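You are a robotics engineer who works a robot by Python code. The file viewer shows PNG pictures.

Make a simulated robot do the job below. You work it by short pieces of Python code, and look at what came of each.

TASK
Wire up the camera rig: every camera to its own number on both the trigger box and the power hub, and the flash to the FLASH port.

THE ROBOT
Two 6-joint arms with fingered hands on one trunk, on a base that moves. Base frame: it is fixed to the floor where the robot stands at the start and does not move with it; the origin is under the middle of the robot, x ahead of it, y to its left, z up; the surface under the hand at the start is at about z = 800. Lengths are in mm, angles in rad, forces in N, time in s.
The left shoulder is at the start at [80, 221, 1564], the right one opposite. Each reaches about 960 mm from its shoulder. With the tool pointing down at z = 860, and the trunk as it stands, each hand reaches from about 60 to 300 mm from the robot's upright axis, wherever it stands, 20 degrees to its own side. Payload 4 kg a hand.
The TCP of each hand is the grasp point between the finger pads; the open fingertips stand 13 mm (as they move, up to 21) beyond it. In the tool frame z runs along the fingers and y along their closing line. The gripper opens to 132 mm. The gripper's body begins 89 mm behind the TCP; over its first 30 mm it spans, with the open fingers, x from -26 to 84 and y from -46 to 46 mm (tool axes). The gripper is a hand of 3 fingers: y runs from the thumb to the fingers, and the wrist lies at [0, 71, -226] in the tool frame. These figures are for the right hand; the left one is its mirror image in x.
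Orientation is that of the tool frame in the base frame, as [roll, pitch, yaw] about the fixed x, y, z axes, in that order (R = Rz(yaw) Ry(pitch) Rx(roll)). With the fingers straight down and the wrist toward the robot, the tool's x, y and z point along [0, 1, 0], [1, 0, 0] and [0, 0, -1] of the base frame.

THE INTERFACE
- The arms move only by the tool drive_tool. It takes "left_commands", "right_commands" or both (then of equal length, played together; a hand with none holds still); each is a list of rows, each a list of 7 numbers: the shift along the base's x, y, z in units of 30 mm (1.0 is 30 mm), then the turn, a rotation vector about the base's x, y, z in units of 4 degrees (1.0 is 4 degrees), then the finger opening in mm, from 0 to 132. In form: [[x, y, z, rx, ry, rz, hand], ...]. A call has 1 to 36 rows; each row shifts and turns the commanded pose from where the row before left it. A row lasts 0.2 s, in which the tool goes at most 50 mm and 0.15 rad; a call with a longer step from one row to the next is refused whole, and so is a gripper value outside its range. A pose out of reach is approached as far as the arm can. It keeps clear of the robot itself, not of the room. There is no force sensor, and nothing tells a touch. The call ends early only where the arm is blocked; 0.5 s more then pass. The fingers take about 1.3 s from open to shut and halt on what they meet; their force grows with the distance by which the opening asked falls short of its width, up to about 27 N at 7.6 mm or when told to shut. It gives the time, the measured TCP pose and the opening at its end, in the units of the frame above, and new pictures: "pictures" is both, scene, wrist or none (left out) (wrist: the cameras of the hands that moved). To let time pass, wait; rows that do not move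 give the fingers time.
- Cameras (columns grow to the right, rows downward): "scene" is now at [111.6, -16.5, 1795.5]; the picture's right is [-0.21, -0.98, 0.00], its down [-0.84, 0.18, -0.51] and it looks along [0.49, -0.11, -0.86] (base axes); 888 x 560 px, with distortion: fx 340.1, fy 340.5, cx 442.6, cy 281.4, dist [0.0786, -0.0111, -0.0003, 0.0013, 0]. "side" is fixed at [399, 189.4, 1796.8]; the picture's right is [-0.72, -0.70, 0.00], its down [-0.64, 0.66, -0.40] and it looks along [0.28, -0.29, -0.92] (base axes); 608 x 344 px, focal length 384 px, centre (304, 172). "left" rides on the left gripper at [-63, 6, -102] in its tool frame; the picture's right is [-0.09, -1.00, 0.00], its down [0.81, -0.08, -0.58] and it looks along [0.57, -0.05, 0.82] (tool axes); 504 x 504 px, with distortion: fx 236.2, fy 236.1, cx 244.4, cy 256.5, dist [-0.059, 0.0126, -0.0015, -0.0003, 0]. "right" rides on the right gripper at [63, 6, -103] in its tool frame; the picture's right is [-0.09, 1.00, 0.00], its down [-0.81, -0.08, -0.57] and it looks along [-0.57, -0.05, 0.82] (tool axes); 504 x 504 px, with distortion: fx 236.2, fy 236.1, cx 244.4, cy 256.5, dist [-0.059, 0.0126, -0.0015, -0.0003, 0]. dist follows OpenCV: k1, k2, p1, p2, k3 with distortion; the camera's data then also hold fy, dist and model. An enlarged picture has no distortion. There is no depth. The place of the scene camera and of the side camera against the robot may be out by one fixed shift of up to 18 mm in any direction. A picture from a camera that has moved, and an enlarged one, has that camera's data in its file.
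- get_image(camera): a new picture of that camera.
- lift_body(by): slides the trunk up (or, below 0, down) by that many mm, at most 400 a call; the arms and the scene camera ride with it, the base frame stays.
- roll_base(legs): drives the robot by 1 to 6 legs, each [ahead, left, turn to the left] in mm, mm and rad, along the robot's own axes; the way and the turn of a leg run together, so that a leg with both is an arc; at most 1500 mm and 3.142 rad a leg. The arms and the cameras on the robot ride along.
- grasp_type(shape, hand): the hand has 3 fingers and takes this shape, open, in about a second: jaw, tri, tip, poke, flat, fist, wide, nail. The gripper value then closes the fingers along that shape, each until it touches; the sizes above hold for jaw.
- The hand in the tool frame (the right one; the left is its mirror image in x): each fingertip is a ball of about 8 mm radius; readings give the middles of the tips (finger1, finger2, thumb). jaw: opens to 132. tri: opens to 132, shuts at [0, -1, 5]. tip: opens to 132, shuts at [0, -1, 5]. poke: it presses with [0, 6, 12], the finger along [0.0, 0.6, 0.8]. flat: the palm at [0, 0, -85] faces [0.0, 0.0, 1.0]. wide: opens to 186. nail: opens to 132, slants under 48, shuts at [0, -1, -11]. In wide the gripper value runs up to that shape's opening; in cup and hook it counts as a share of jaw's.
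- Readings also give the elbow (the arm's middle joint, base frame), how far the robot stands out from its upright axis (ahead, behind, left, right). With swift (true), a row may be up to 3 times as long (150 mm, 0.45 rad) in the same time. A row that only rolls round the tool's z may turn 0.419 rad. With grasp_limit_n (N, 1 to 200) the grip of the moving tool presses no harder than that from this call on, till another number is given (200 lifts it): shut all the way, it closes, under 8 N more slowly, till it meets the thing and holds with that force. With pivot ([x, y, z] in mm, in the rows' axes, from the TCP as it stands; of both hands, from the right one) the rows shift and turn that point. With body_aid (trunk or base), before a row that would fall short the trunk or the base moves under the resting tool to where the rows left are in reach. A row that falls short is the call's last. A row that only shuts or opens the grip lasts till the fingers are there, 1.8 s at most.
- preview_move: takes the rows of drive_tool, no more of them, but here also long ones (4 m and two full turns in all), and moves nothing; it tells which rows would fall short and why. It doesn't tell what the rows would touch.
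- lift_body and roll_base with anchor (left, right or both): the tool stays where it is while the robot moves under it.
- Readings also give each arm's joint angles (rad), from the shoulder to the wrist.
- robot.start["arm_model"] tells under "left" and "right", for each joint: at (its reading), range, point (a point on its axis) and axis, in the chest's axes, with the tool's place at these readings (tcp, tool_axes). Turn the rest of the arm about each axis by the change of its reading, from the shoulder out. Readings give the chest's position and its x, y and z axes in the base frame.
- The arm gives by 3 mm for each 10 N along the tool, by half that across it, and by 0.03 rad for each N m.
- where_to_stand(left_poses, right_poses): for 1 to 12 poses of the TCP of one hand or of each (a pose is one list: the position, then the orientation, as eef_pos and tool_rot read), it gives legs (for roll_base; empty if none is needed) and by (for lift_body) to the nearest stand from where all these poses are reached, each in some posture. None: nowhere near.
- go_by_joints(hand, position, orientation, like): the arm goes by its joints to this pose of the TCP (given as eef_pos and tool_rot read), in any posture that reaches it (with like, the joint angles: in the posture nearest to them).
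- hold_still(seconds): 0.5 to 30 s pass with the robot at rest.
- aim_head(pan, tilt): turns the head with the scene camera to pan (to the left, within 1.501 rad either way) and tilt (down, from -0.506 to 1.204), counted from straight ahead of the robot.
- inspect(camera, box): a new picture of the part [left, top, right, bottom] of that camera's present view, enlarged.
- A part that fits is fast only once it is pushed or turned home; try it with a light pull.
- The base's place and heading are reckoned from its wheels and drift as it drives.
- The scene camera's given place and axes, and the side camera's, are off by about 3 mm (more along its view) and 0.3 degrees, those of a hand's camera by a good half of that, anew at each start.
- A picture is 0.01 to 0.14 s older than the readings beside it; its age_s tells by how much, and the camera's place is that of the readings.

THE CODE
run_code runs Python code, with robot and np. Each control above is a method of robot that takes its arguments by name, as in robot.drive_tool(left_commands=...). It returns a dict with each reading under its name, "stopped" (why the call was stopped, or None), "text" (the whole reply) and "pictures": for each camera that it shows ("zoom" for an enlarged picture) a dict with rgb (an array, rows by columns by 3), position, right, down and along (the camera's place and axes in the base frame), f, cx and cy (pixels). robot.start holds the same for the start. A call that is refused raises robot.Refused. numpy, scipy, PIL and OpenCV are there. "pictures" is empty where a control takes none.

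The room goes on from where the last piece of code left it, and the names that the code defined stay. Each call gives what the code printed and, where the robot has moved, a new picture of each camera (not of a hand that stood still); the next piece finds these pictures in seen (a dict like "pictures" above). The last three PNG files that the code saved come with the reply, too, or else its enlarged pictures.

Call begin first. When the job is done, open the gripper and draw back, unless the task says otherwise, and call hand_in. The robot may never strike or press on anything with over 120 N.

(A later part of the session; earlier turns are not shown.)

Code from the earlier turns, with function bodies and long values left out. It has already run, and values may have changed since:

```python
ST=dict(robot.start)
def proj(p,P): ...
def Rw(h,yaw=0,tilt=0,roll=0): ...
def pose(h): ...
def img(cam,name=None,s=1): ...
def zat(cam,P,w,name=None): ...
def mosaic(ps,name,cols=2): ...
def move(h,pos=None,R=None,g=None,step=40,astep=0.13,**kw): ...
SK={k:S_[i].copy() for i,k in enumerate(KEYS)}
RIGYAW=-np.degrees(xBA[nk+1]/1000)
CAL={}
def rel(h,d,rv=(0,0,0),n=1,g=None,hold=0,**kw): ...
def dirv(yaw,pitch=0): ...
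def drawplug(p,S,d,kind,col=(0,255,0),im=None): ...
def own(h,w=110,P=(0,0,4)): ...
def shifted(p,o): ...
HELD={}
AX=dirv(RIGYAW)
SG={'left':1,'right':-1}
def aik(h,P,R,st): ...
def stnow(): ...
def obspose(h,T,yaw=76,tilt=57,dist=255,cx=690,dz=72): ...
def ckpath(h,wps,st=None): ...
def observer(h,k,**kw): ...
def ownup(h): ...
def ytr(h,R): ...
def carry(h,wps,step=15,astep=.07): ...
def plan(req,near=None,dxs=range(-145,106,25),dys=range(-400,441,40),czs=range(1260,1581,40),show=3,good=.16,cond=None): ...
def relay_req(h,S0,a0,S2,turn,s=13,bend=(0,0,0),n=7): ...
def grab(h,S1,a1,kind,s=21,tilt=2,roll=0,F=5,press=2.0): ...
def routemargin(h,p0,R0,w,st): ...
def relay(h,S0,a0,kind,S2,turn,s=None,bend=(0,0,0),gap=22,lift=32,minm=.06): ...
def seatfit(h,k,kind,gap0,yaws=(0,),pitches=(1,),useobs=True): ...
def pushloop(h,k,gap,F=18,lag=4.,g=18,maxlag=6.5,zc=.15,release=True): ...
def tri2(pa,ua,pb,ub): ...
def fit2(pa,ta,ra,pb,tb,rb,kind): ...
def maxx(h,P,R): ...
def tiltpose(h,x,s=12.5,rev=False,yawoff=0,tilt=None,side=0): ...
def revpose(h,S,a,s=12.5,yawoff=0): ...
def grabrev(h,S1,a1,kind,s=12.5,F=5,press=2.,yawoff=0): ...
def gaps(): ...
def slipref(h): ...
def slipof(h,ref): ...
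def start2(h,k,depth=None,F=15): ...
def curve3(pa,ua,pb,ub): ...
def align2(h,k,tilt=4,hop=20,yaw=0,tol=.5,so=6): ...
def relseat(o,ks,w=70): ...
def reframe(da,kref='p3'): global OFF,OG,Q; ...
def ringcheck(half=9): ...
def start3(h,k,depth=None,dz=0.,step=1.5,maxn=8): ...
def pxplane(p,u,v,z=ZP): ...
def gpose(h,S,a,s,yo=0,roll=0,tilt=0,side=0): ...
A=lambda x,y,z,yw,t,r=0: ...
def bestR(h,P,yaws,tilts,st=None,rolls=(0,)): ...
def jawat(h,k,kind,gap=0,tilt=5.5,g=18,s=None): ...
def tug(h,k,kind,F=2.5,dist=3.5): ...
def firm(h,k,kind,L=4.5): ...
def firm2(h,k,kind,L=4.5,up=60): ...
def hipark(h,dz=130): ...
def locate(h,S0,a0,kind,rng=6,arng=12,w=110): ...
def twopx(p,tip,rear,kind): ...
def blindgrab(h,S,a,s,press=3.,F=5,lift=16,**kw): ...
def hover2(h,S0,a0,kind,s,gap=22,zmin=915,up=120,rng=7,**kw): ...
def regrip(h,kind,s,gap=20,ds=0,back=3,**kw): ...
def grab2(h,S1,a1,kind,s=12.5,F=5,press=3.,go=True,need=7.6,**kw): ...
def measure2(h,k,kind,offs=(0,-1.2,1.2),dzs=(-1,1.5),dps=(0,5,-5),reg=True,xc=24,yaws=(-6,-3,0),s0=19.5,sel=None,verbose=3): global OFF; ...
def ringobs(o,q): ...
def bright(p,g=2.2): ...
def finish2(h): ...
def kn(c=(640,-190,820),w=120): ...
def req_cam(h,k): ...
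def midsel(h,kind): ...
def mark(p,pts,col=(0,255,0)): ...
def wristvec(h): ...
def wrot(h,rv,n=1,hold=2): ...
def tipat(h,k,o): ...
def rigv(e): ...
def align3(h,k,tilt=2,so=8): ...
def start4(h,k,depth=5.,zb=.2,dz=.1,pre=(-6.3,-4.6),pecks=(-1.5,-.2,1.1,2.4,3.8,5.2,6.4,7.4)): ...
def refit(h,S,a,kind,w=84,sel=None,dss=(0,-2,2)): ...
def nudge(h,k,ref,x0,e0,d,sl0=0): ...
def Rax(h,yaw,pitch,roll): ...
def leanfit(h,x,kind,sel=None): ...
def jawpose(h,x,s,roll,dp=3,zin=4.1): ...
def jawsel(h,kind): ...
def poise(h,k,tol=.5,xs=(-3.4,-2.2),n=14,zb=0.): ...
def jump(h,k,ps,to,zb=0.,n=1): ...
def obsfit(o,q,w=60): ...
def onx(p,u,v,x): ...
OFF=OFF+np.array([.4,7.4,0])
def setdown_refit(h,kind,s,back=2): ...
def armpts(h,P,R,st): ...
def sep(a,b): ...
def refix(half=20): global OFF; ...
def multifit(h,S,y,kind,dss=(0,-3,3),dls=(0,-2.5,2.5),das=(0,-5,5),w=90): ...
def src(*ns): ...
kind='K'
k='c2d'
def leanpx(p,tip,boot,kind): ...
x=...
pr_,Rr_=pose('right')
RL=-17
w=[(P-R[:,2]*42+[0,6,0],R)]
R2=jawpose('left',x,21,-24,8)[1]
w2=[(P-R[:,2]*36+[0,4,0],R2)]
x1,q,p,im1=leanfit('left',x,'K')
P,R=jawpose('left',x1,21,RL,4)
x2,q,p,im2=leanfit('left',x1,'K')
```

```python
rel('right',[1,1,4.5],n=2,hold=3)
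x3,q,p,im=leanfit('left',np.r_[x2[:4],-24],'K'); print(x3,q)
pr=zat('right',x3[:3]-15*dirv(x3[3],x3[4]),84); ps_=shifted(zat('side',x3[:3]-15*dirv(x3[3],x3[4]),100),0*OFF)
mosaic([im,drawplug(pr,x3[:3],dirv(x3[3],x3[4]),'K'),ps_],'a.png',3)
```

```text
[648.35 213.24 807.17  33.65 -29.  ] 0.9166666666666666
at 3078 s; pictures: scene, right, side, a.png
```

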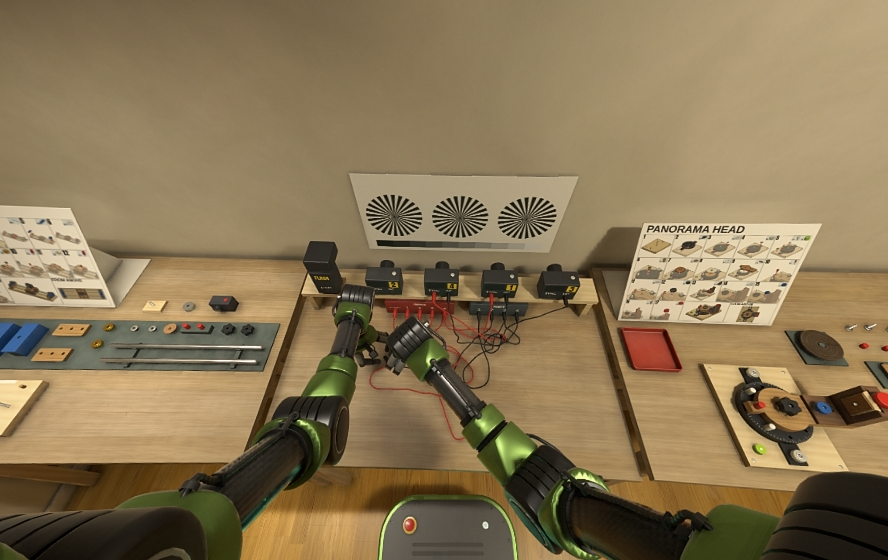

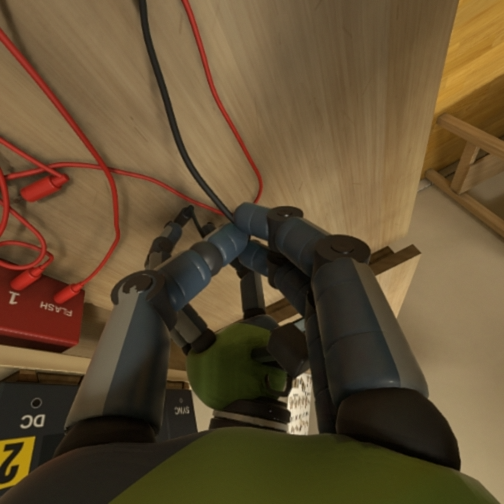

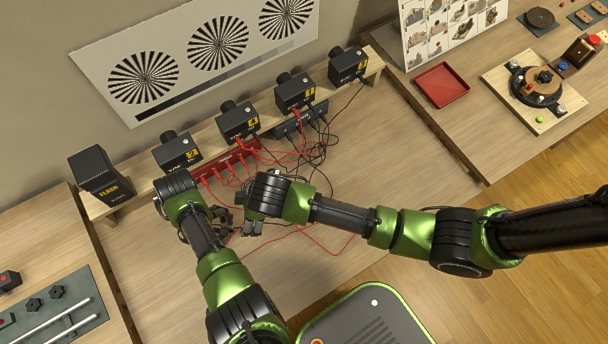

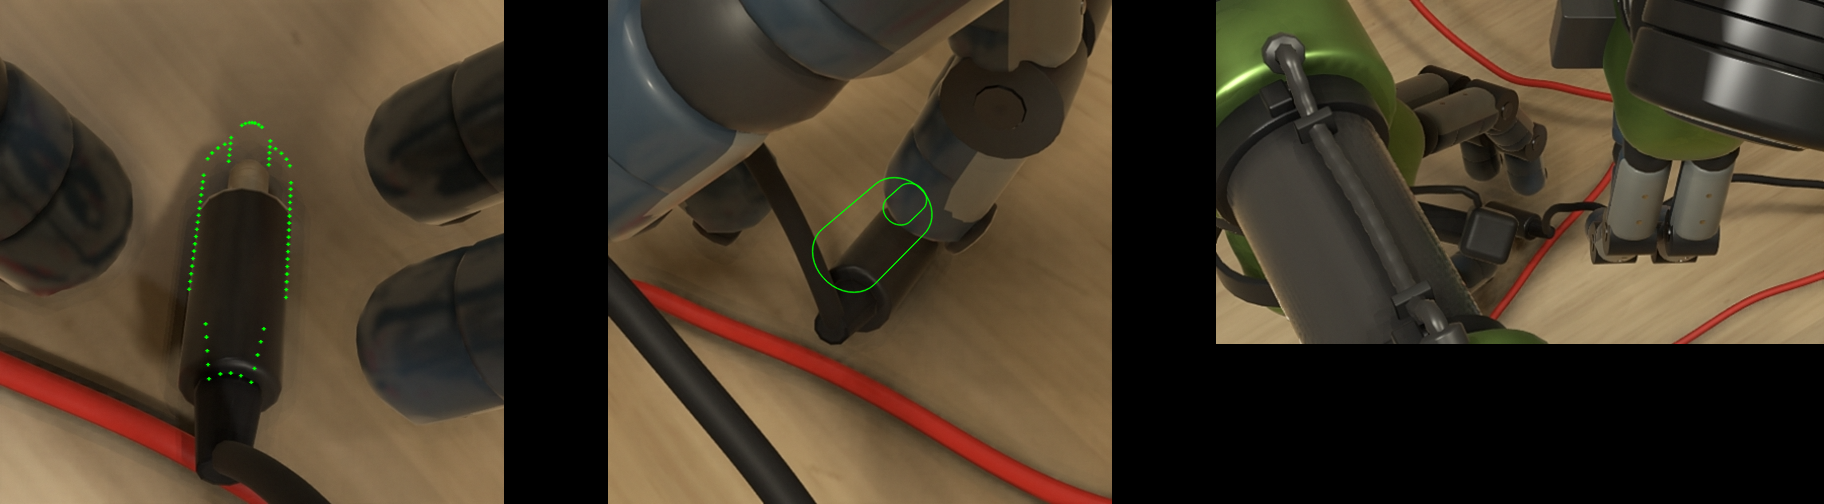

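```python
r=leanpx(p,(249,166),(222,466),'K')
x3,q,p,im=leanfit('left',r[0],'K'); print(x3,q)
B=tri2(p,proj(p,x3[:3]-35.6*dirv(x3[3],x3[4])),pr,(225,327)); print('boot tri',B,'model',x3[:3]-35.6*dirv(x3[3],x3[4]))
mosaic([im,drawplug(pr,x3[:3],dirv(x3[3],x3[4]),'K')],'a.png',2)
pr_,Rr_=pose('right')
for roll in (-10,-14,-17):
    P,R=jawpose('left',x3,21,roll,4); m,q_=aik('left',P,R,stnow()); cam=P+R@CAL['left']['position']
    print(roll,round(m,2),P,'cam in right tool',(Rr_.T@(cam-pr_)).round(0),'tips z',[(P+R@t)[2].round(1) for t in ([12,19,5],[-12,19,5],[0,-20,4])])
```

```text
[[644.4 209.5 806.8  34.6 -25. ]]
[644.03 208.94 805.9   36.05 -18.8 ] 0.8888888888888888
boot tri (array([617.45, 189.45, 821.99]), np.float64(3.1114999556619027)) model [616.78 189.11 817.38]
-10 0.2 [628.55 198.19 816.63] cam in right tool [-36.  -0.  -5.] tips z [np.float64(812.0), np.float64(818.1), np.float64(809.5)]
-14 0.25 [628.38 198.42 816.59] cam in right tool [-39.   6.  -1.] tips z [np.float64(813.3), np.float64(819.4), np.float64(808.2)]
-17 0.28 [628.24 198.58 816.55] cam in right tool [-40.  10.   2.] tips z [np.float64(814.2), np.float64(820.4), np.float64(807.2)]
at 3078 s; pictures: a.png
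```

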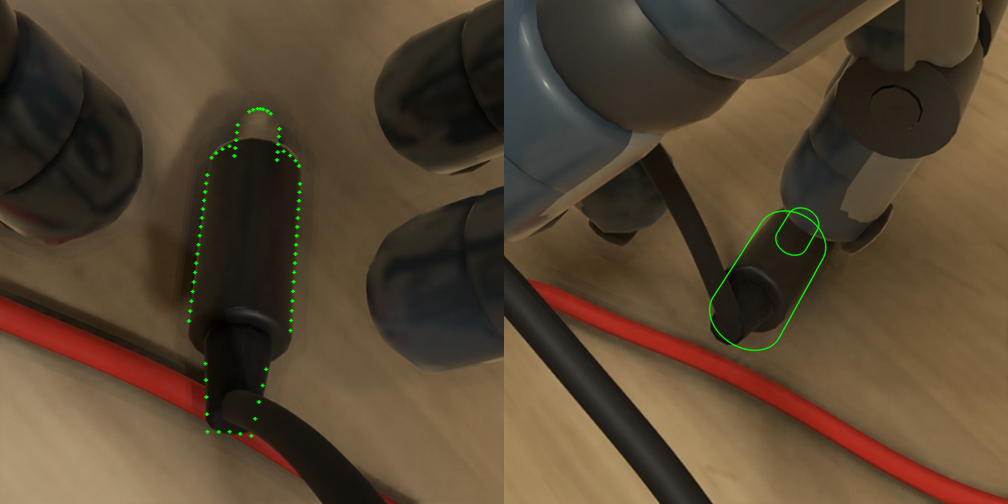

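```python
pl_,Rl_=pose('left'); print('now cam in right tool',(Rr_.T@(pl_+Rl_@CAL['left']['position']-pr_)).round(0),ytr('left',Rl_))
ims=[]
for pt in (-19,-23,-27):
    xx=x3.copy(); xx[4]=pt
    a_=np.radians(-pt); tip=x3[:3]+9*dirv(x3[3],x3[4]); xx[:3]=tip-9*dirv(xx[3],pt); xx[3]=35
    ims.append(drawplug(p,xx[:3],dirv(xx[3],xx[4]),'K')); 
    P,R=jawpose('left',xx,21,-12,4); print(pt,(Rr_.T@(P+R@CAL['left']['position']-pr_)).round(0),aik('left',P,R,stnow())[0])
    ims.append(drawplug(pr,xx[:3],dirv(xx[3],xx[4]),'K'))
mosaic(ims[0::2]+ims[1::2],'a.png',3)
```

```text
now cam in right tool [-59.  14. -11.] (np.float64(40.47843214863825), np.float64(-15.090556286925516), np.float64(-16.717885534294982))
-19 [-38.   3.  -3.] 0.2231615217694804
-23 [-47.  -1.  -6.] 0.1501913546155746
-27 [-56.  -5.  -7.] 0.04338503298030244
at 3078 s; pictures: a.png
```

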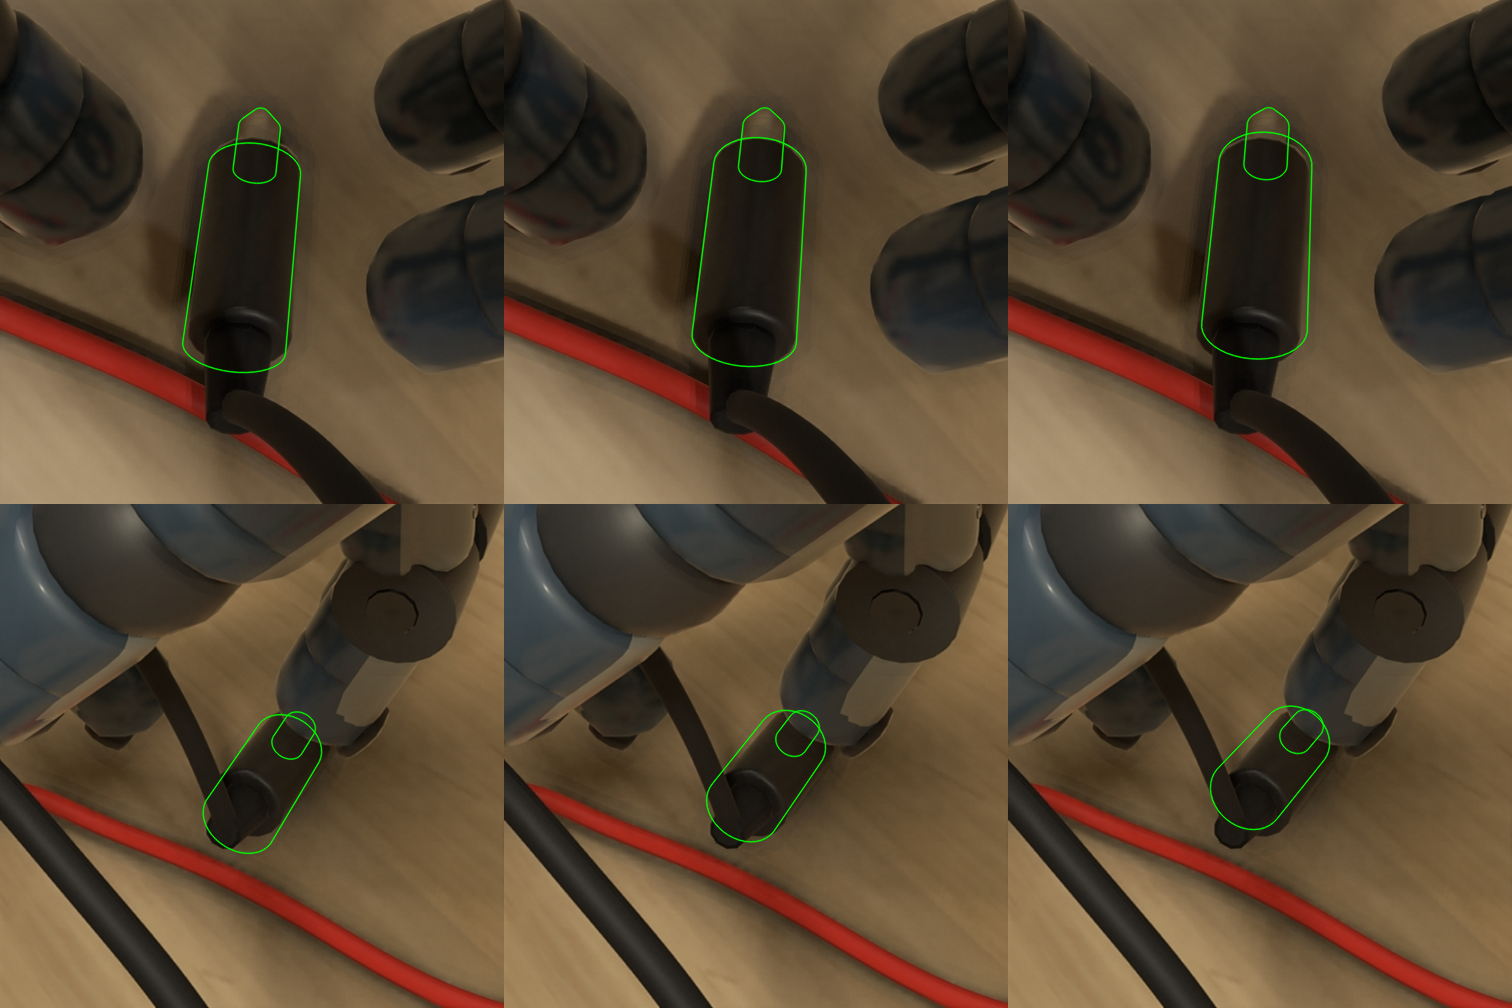

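```python
tip=x3[:3]+9*dirv(x3[3],x3[4]); tip[2]=803.1; xx=np.r_[tip-9*dirv(35.5,-24),35.5,-24]; print(xx)
RL=-12; P,R=jawpose('left',xx,21,RL,4); print([(P+R@t)[2].round(1) for t in ([12,17,5],[-12,17,5],[0,-18,4])])
move('left',P-R[:,2]*12+2*dirv(35.5),R,g=21,step=8,astep=.05); rel('left',[0,0,0],hold=2)
x4,q,p,im=leanfit('left',xx,'K'); print(x4,q)
mosaic([im,drawplug(p,xx[:3],dirv(xx[3],xx[4]),'K'),shifted(zat('side',x3[:3]+[-20,-15,50],100),0*OFF)],'a.png',3)
```

```text
[644.22 209.18 806.76  35.5  -24.  ]
[np.float64(813.8), np.float64(822.0), np.float64(811.9)]
[645.69 208.91 805.86  37.49 -18.5 ] 0.8888888888888888
at 3080 s; pictures: scene, left, side, a.png
```

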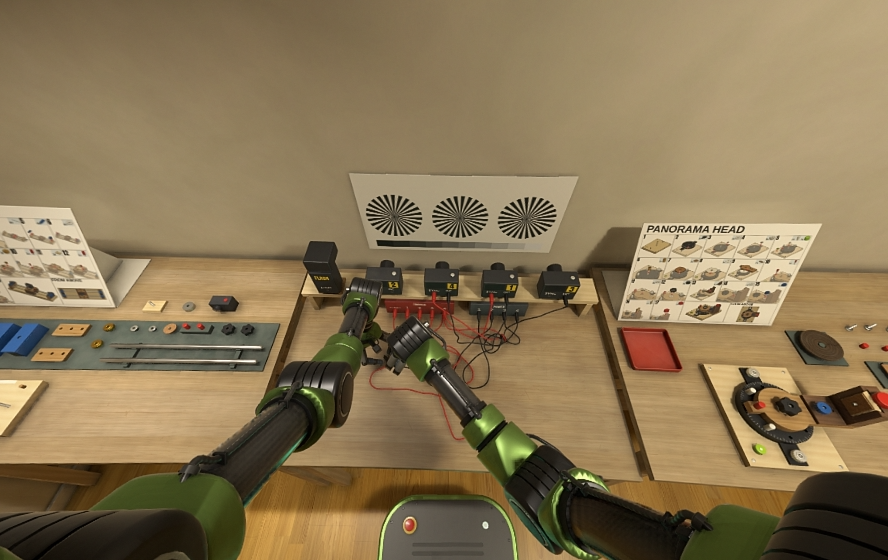

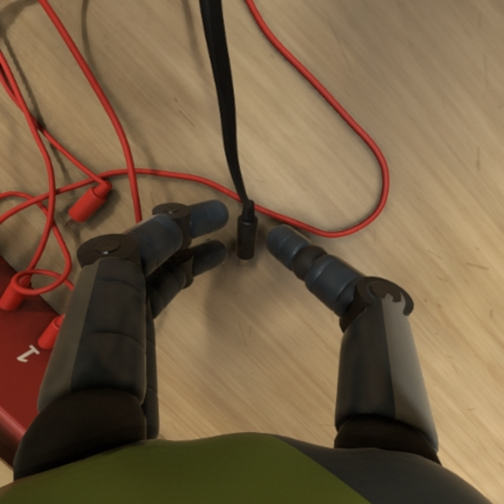

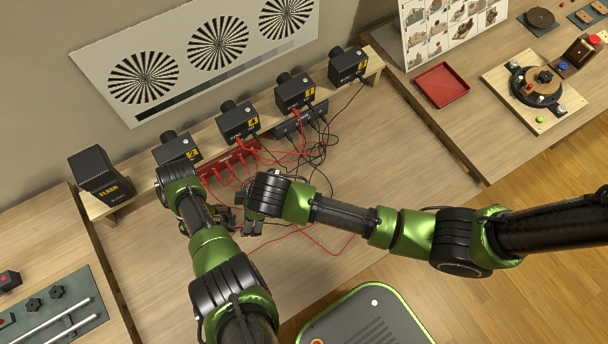

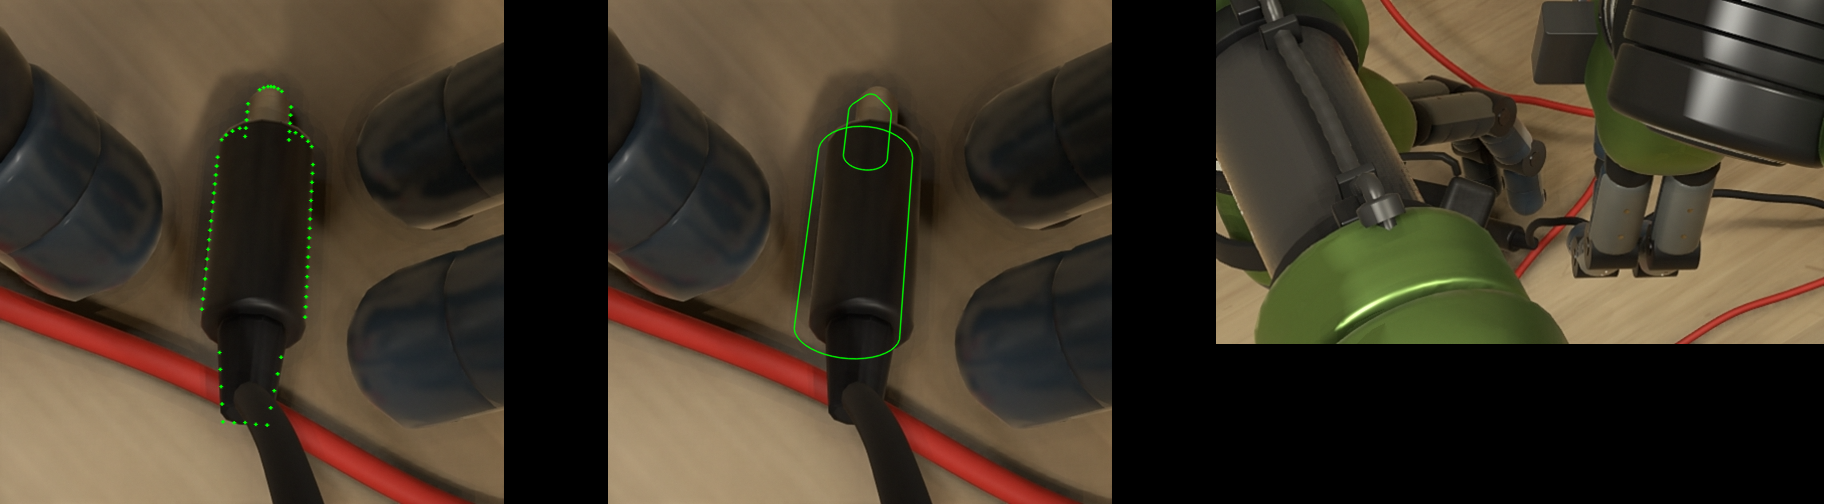

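```python
xx=x4.copy(); xx[3]=37; RL=-8; P,R=jawpose('left',xx,21,RL,2); print([(P+R@t)[2].round(1) for t in ([12,17,5],[-12,17,5],[0,-18,4])],aik('left',P,R,stnow())[0],(Rr_.T@(P+R@CAL['left']['position']-pr_)).round(0))
pl_,Rl_=pose('left'); print('now',(Rr_.T@(pl_+Rl_@CAL['left']['position']-pr_)).round(0))
move('left',P-R[:,2]*5,R,step=5,astep=.04); rel('left',[0,0,0],hold=2)
x5,q,p,im=leanfit('left',xx,'K'); print(x5,q); xx[:3]=x5[:3]; P,R=jawpose('left',xx,21,RL,2); d=P-p['tp']; print(d)
rel('left',d,n=2,hold=3)
x6,q,p,im2=leanfit('left',xx,'K'); print(x6,q,'plug in tool',p['tR'].T@(x6[:3]-p['tp']),p['tR'].T@dirv(x6[3],x6[4]))
mosaic([im,im2,shifted(zat('side',x3[:3]+[-20,-15,50],100),0*OFF)],'a.png',3)
```

```text
[np.float64(810.6), np.float64(817.4), np.float64(810.3)] 0.1321147219208081 [-38.  -7.  -7.]
now [-60.   0. -16.]
[646.48 208.28 806.09  39.24 -20.19] 0.9305555555555556
[-0.84 -0.06 -3.3 ]
[645.42 208.42 806.11  39.55 -20.36] 0.9305555555555556 plug in tool [20.94  0.43  5.99] [ 1.   -0.05  0.06]
at 3083 s; pictures: scene, left, side, a.png
```

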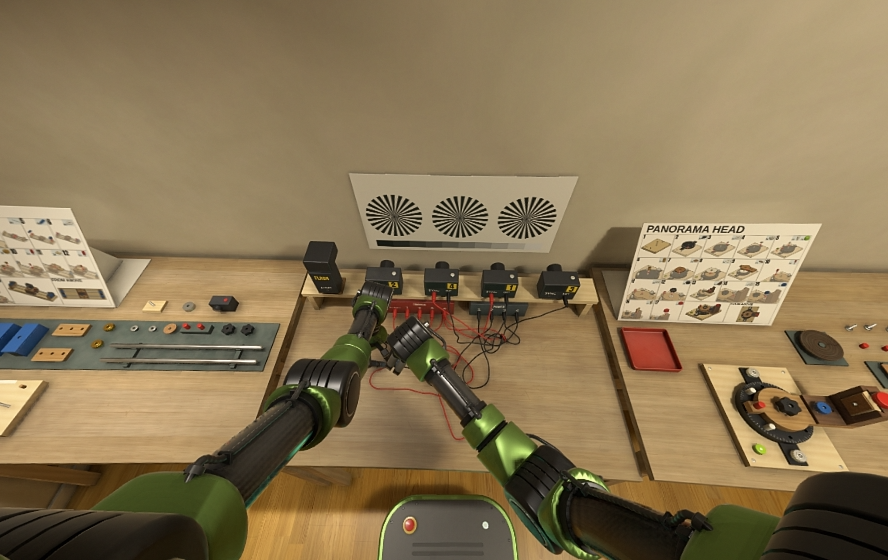

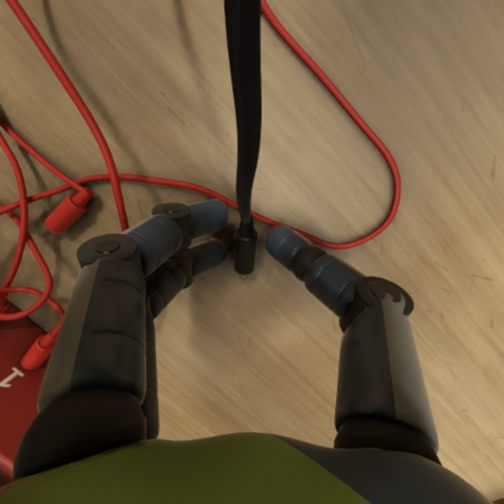

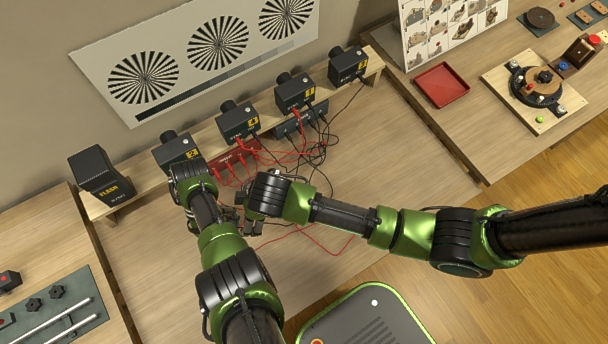

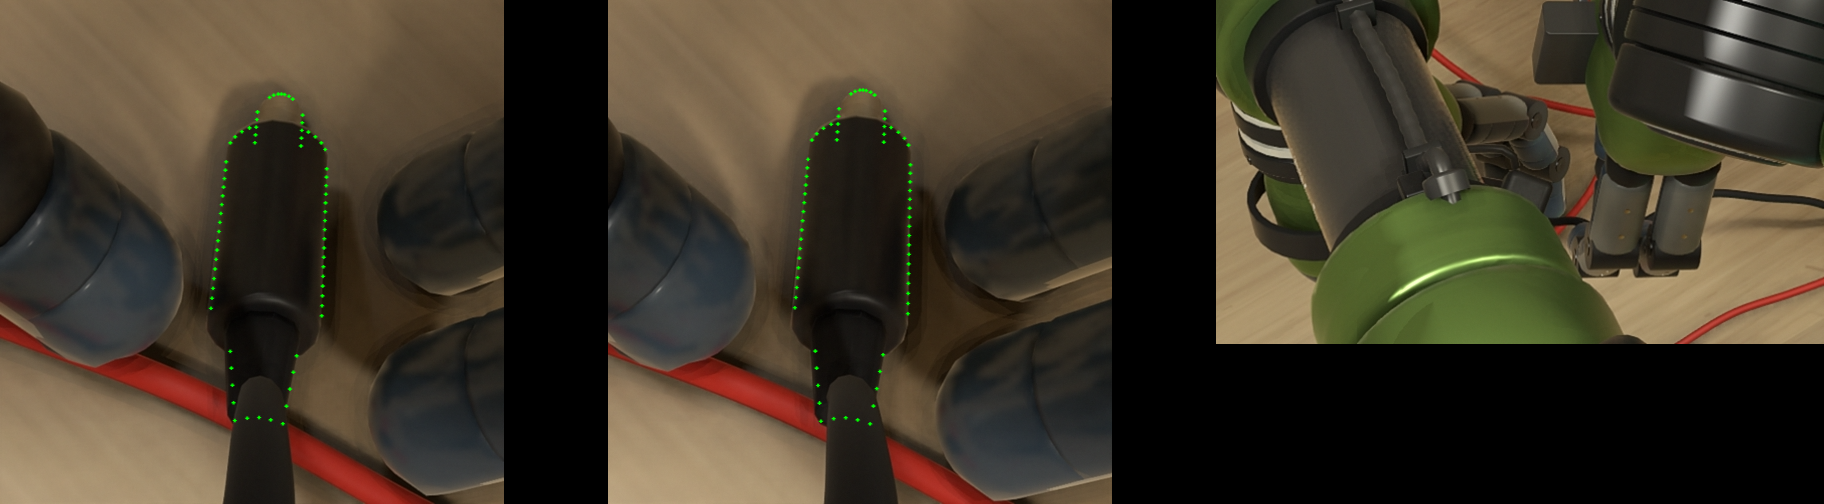

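```python
rel('left',[0,0,-.6],hold=2); rel('left',[0,0,0],g=0,grasp_limit_n=10,hold=2); print(ST['left_finger_gap'],pose('left')[0]); a=own('left')
rel('left',[0,0,0],g=0,grasp_limit_n=14,hold=2); print(ST['left_finger_gap']); b=own('left')
mosaic([a,b],'a.png')
```

```text
8.2 [630.28 198.84 815.8 ]
8.0
at 3086 s; pictures: scene, left, side, a.png
```

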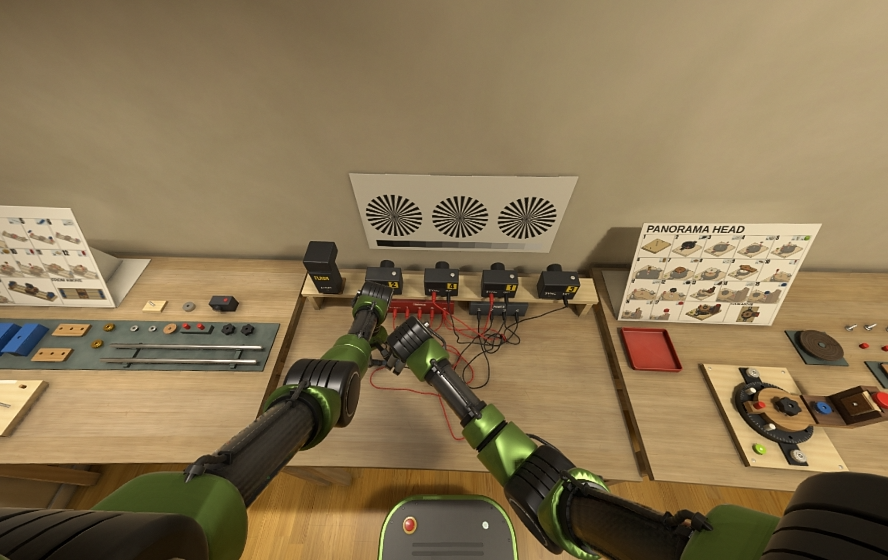

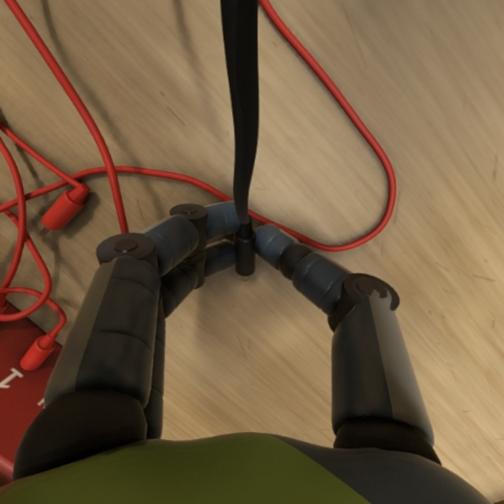

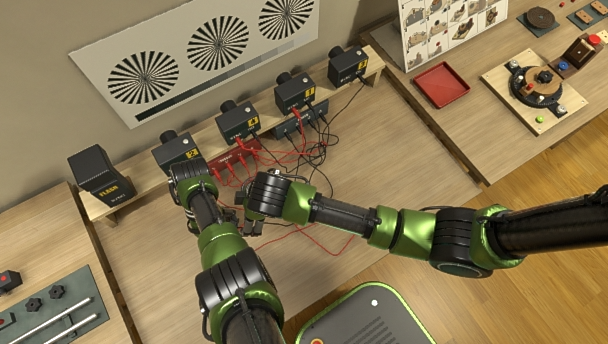

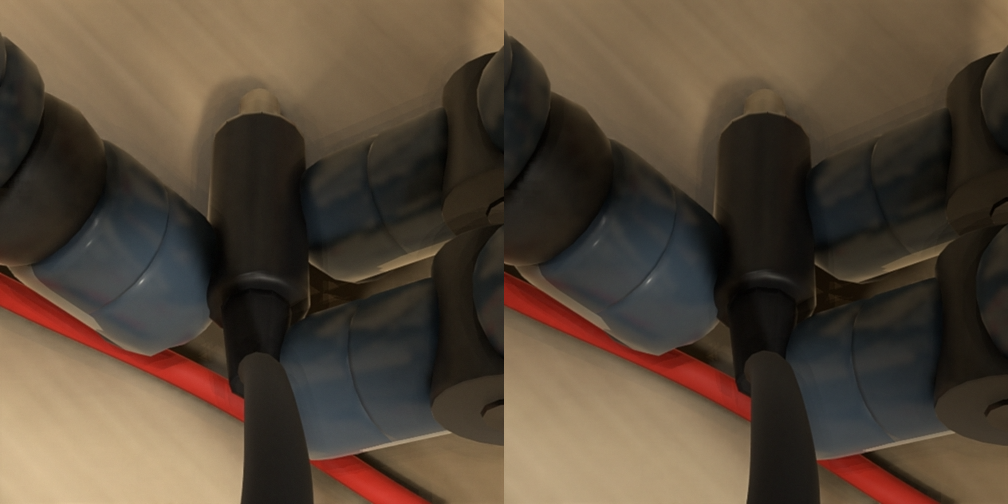

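```python
move('right',np.array([572,140,890.]),step=8); move('right',np.array([572,120,862.]),step=8); rel('right',[0,0,0],g=30,hold=3)
move('right',np.array([560,85,935.]),step=15)
a=own('left'); print(ST['left_finger_gap'])
move('right',np.array([570,-30,980.]),Rw('right',60,35,5))
h='left'; carry(h,[(pose(h)[0]+[0,0,20],pose(h)[1]),A(650,200,880,20,0,-6)],step=10)
b=own('left'); mosaic([a,b],'a.png')
st,m=plan([(h,SK[k]+[-24,0,4],Rw(h,RIGYAW,4)),(h,SK[k]+[-70,0,10],Rw(h,-12*SG[h],5)),(h,SK[k]+[-55,0,45],Rw(h,RIGYAW,6)),('right',*obspose('right',SK[k],dz=80,cx=700)),(h,*pose(h))],dxs=[112],dys=[9,35,60,85])
```

```text
8.0
carried to [648.57 198.27 879.9 ] 8.0
plan [(0.21, [112.0, 9.0, 1521.0]), (0.18, [112, 9, 1540]), (0.15, [112, 9, 1500])]
at 3099 s; pictures: scene, right, left, side, a.png
```

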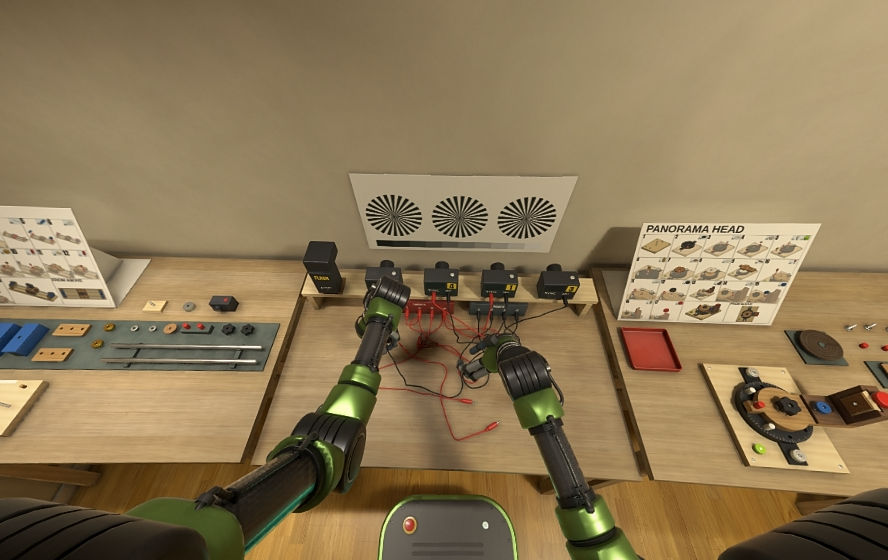

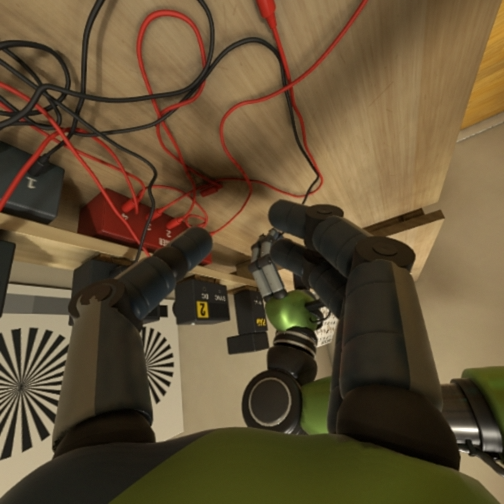

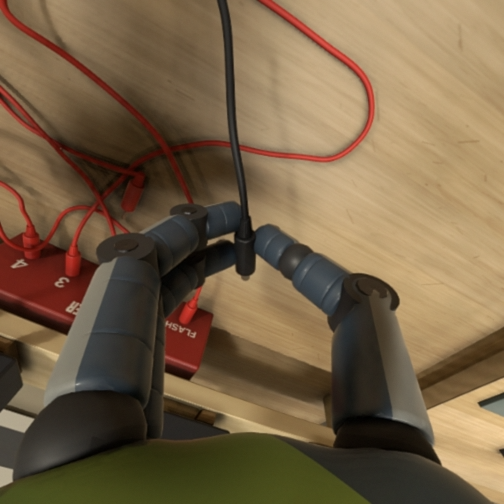

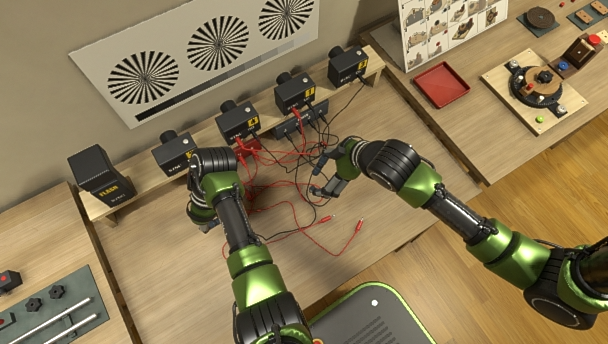

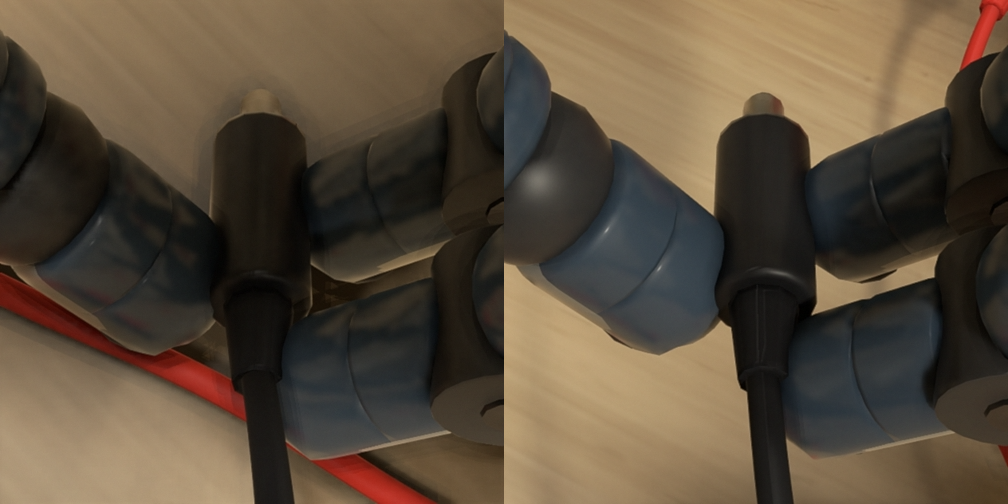

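```python
P=SK[k]-OFF-70*AX+[0,0,10]
carry(h,[A(690,190,920,0,4,0),(P,Rw(h,RIGYAW-12,5,0))],step=12)
observer(h,k,dz=80,cx=700)
r=measure3(h,k,kind,s0=20.5,sel=jawsel(h,kind),yaws=(-3,0,3))
print(type(r), HELD[h])
```

```text
carried to [729.95 187.47 936.  ] 7.9
obs path 0.01
reg [ 0.62 -3.88  0.46] ['c2d'] [ 1.31 -4.04  0.06] ['c2d', 'c2s']
in hand [22.47 -0.49  6.71] tip [31.81 -1.42  8.14] [-7.31 -3.81] q 0.94 [0.99 0.93] 0
in hand [22.46 -0.48  6.72] tip [31.81 -1.43  8.13] [-7.27 -3.7 ] q 0.94 [0.99 0.93] 0
in hand [22.46 -0.48  6.72] tip [31.8  -1.42  8.12] [-7.28 -3.63] q 0.92 [0.99 0.93] 0
<class 'list'> {'kind': 'K', 'S': array([22.47, -0.49,  6.71]), 'd': array([ 0.98, -0.1 ,  0.15])}
at 3105 s; pictures: scene, right, left, side, 4922_zoom.png, 4923_zoom.png, 4924_zoom.png
```

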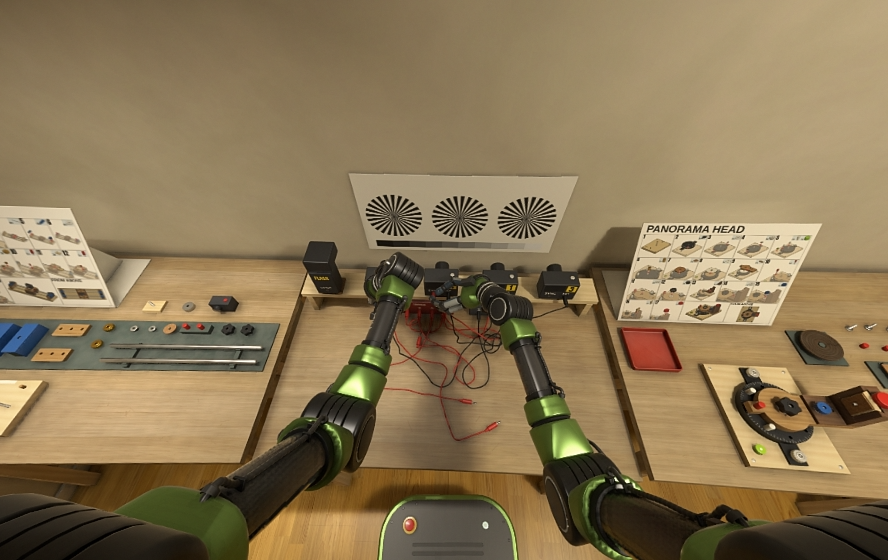

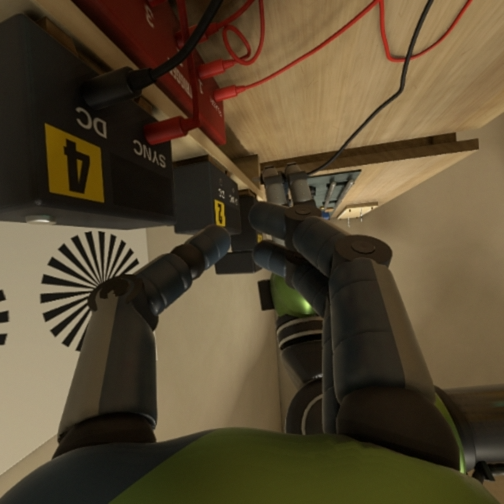

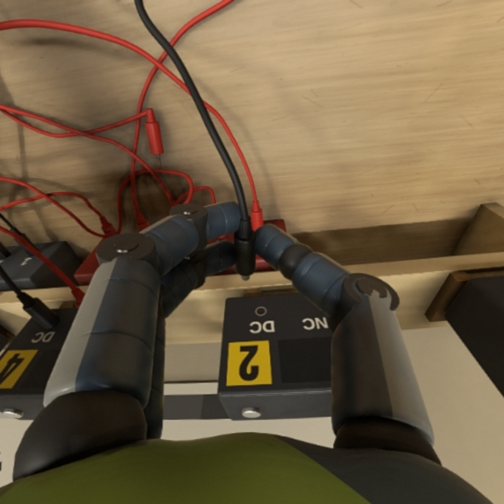

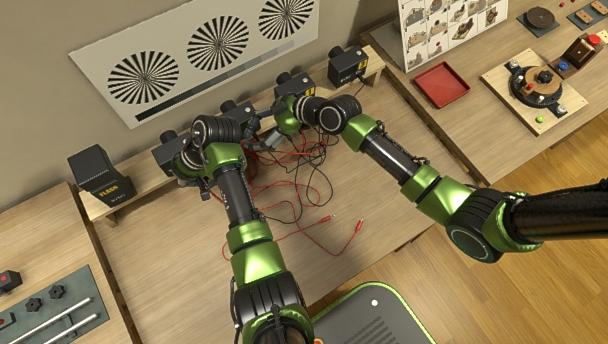

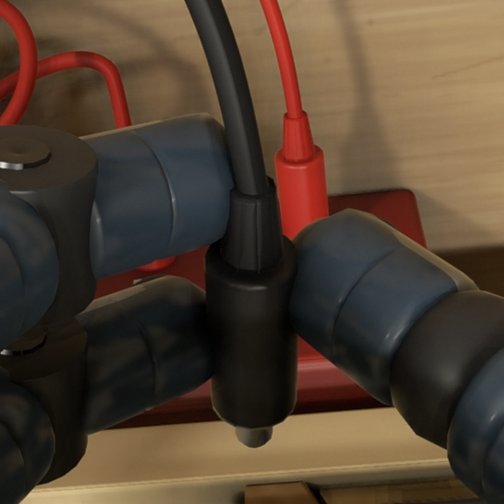

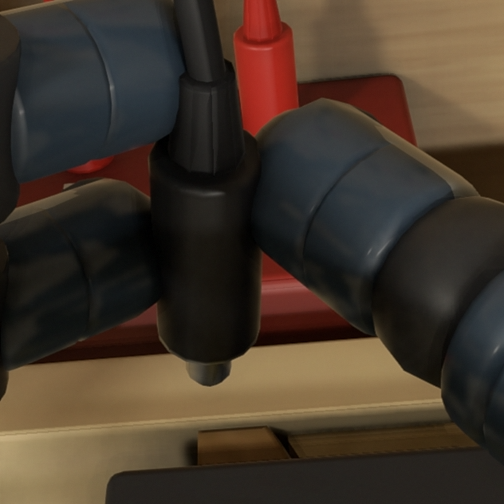

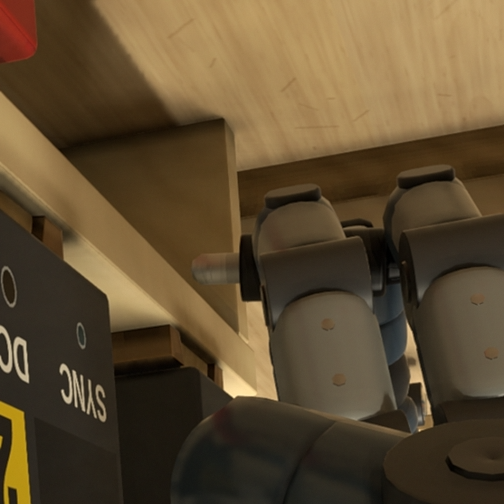

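```python
ims=list(r)
align3(h,k,8.5); ps=poise(h,k)
ims+= [ownup(h), zat('right',SK[k]-OFF-10*AX,70)]
mosaic(ims,'a.png',2)
```

```text
align [-38.66  -6.82   4.41] [-7.31 -3.81] hand [-6.5  8.5  0. ]
poise [-8.8 0.2 1.0] [-7.7 -0.0 -0.7] [-5.1 0.0 -0.8] [-3.0 -0.9 0.3] [-0.9 0.2 -0.5] [-2.8 -0.5 -0.3] [-1.1 -0.5 -0.5] [-2.8 -1.4 -0.5] [-2.1 -0.2 0.6] [-3.3 0.3 -0.0] reg [[0.7, -4.2, 0.5], [0.9, -4.0, 0.8], [0.7, -4.2, 0.5]]
at 3115 s; pictures: scene, left, side, a.png
```

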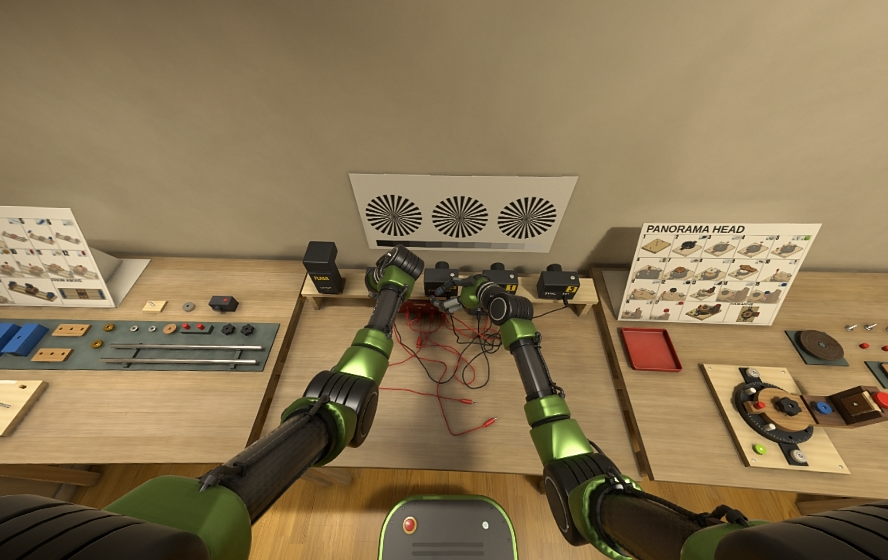

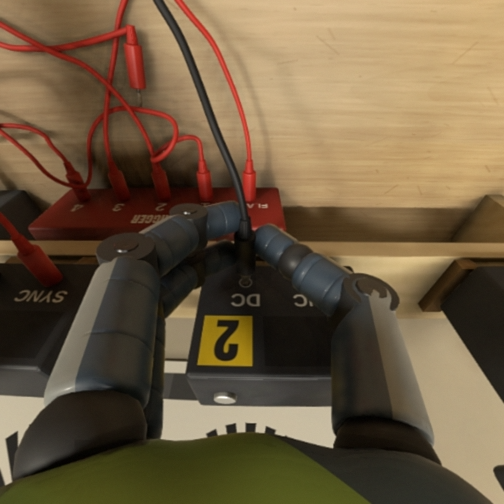

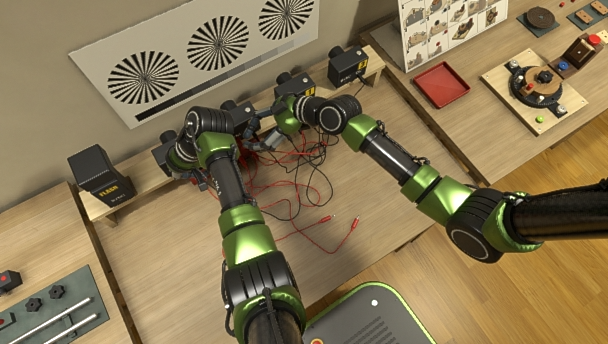

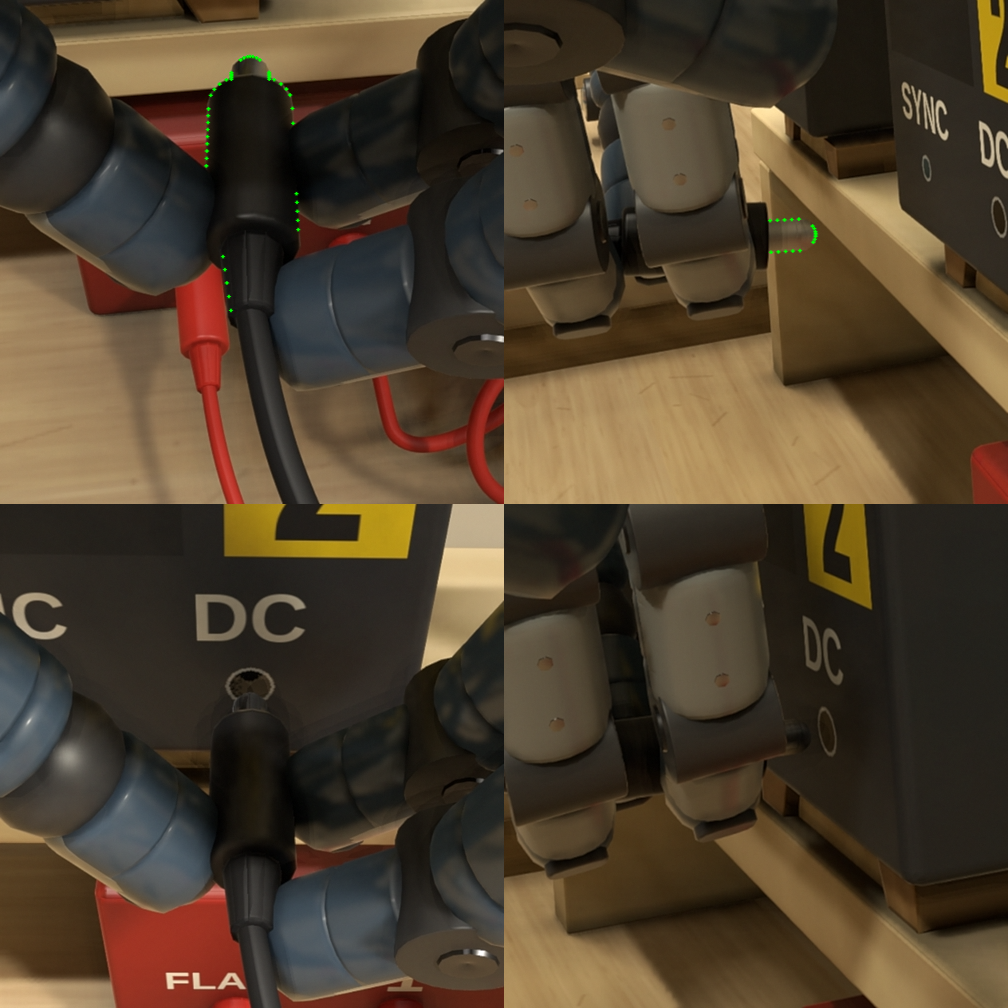

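```python
dep,sl,ims=jump(h,k,ps,6.5)
mosaic(ims+[ownup(h), zat('right',SK[k]-OFF-10*AX,70)],'a.png',2)
```

```text
jump to [ 3.29 -0.1   0.39] slip 0.4 (q 0.96) depth 2.9 gap 7.9
at 3116 s; pictures: scene, left, side, a.png
```

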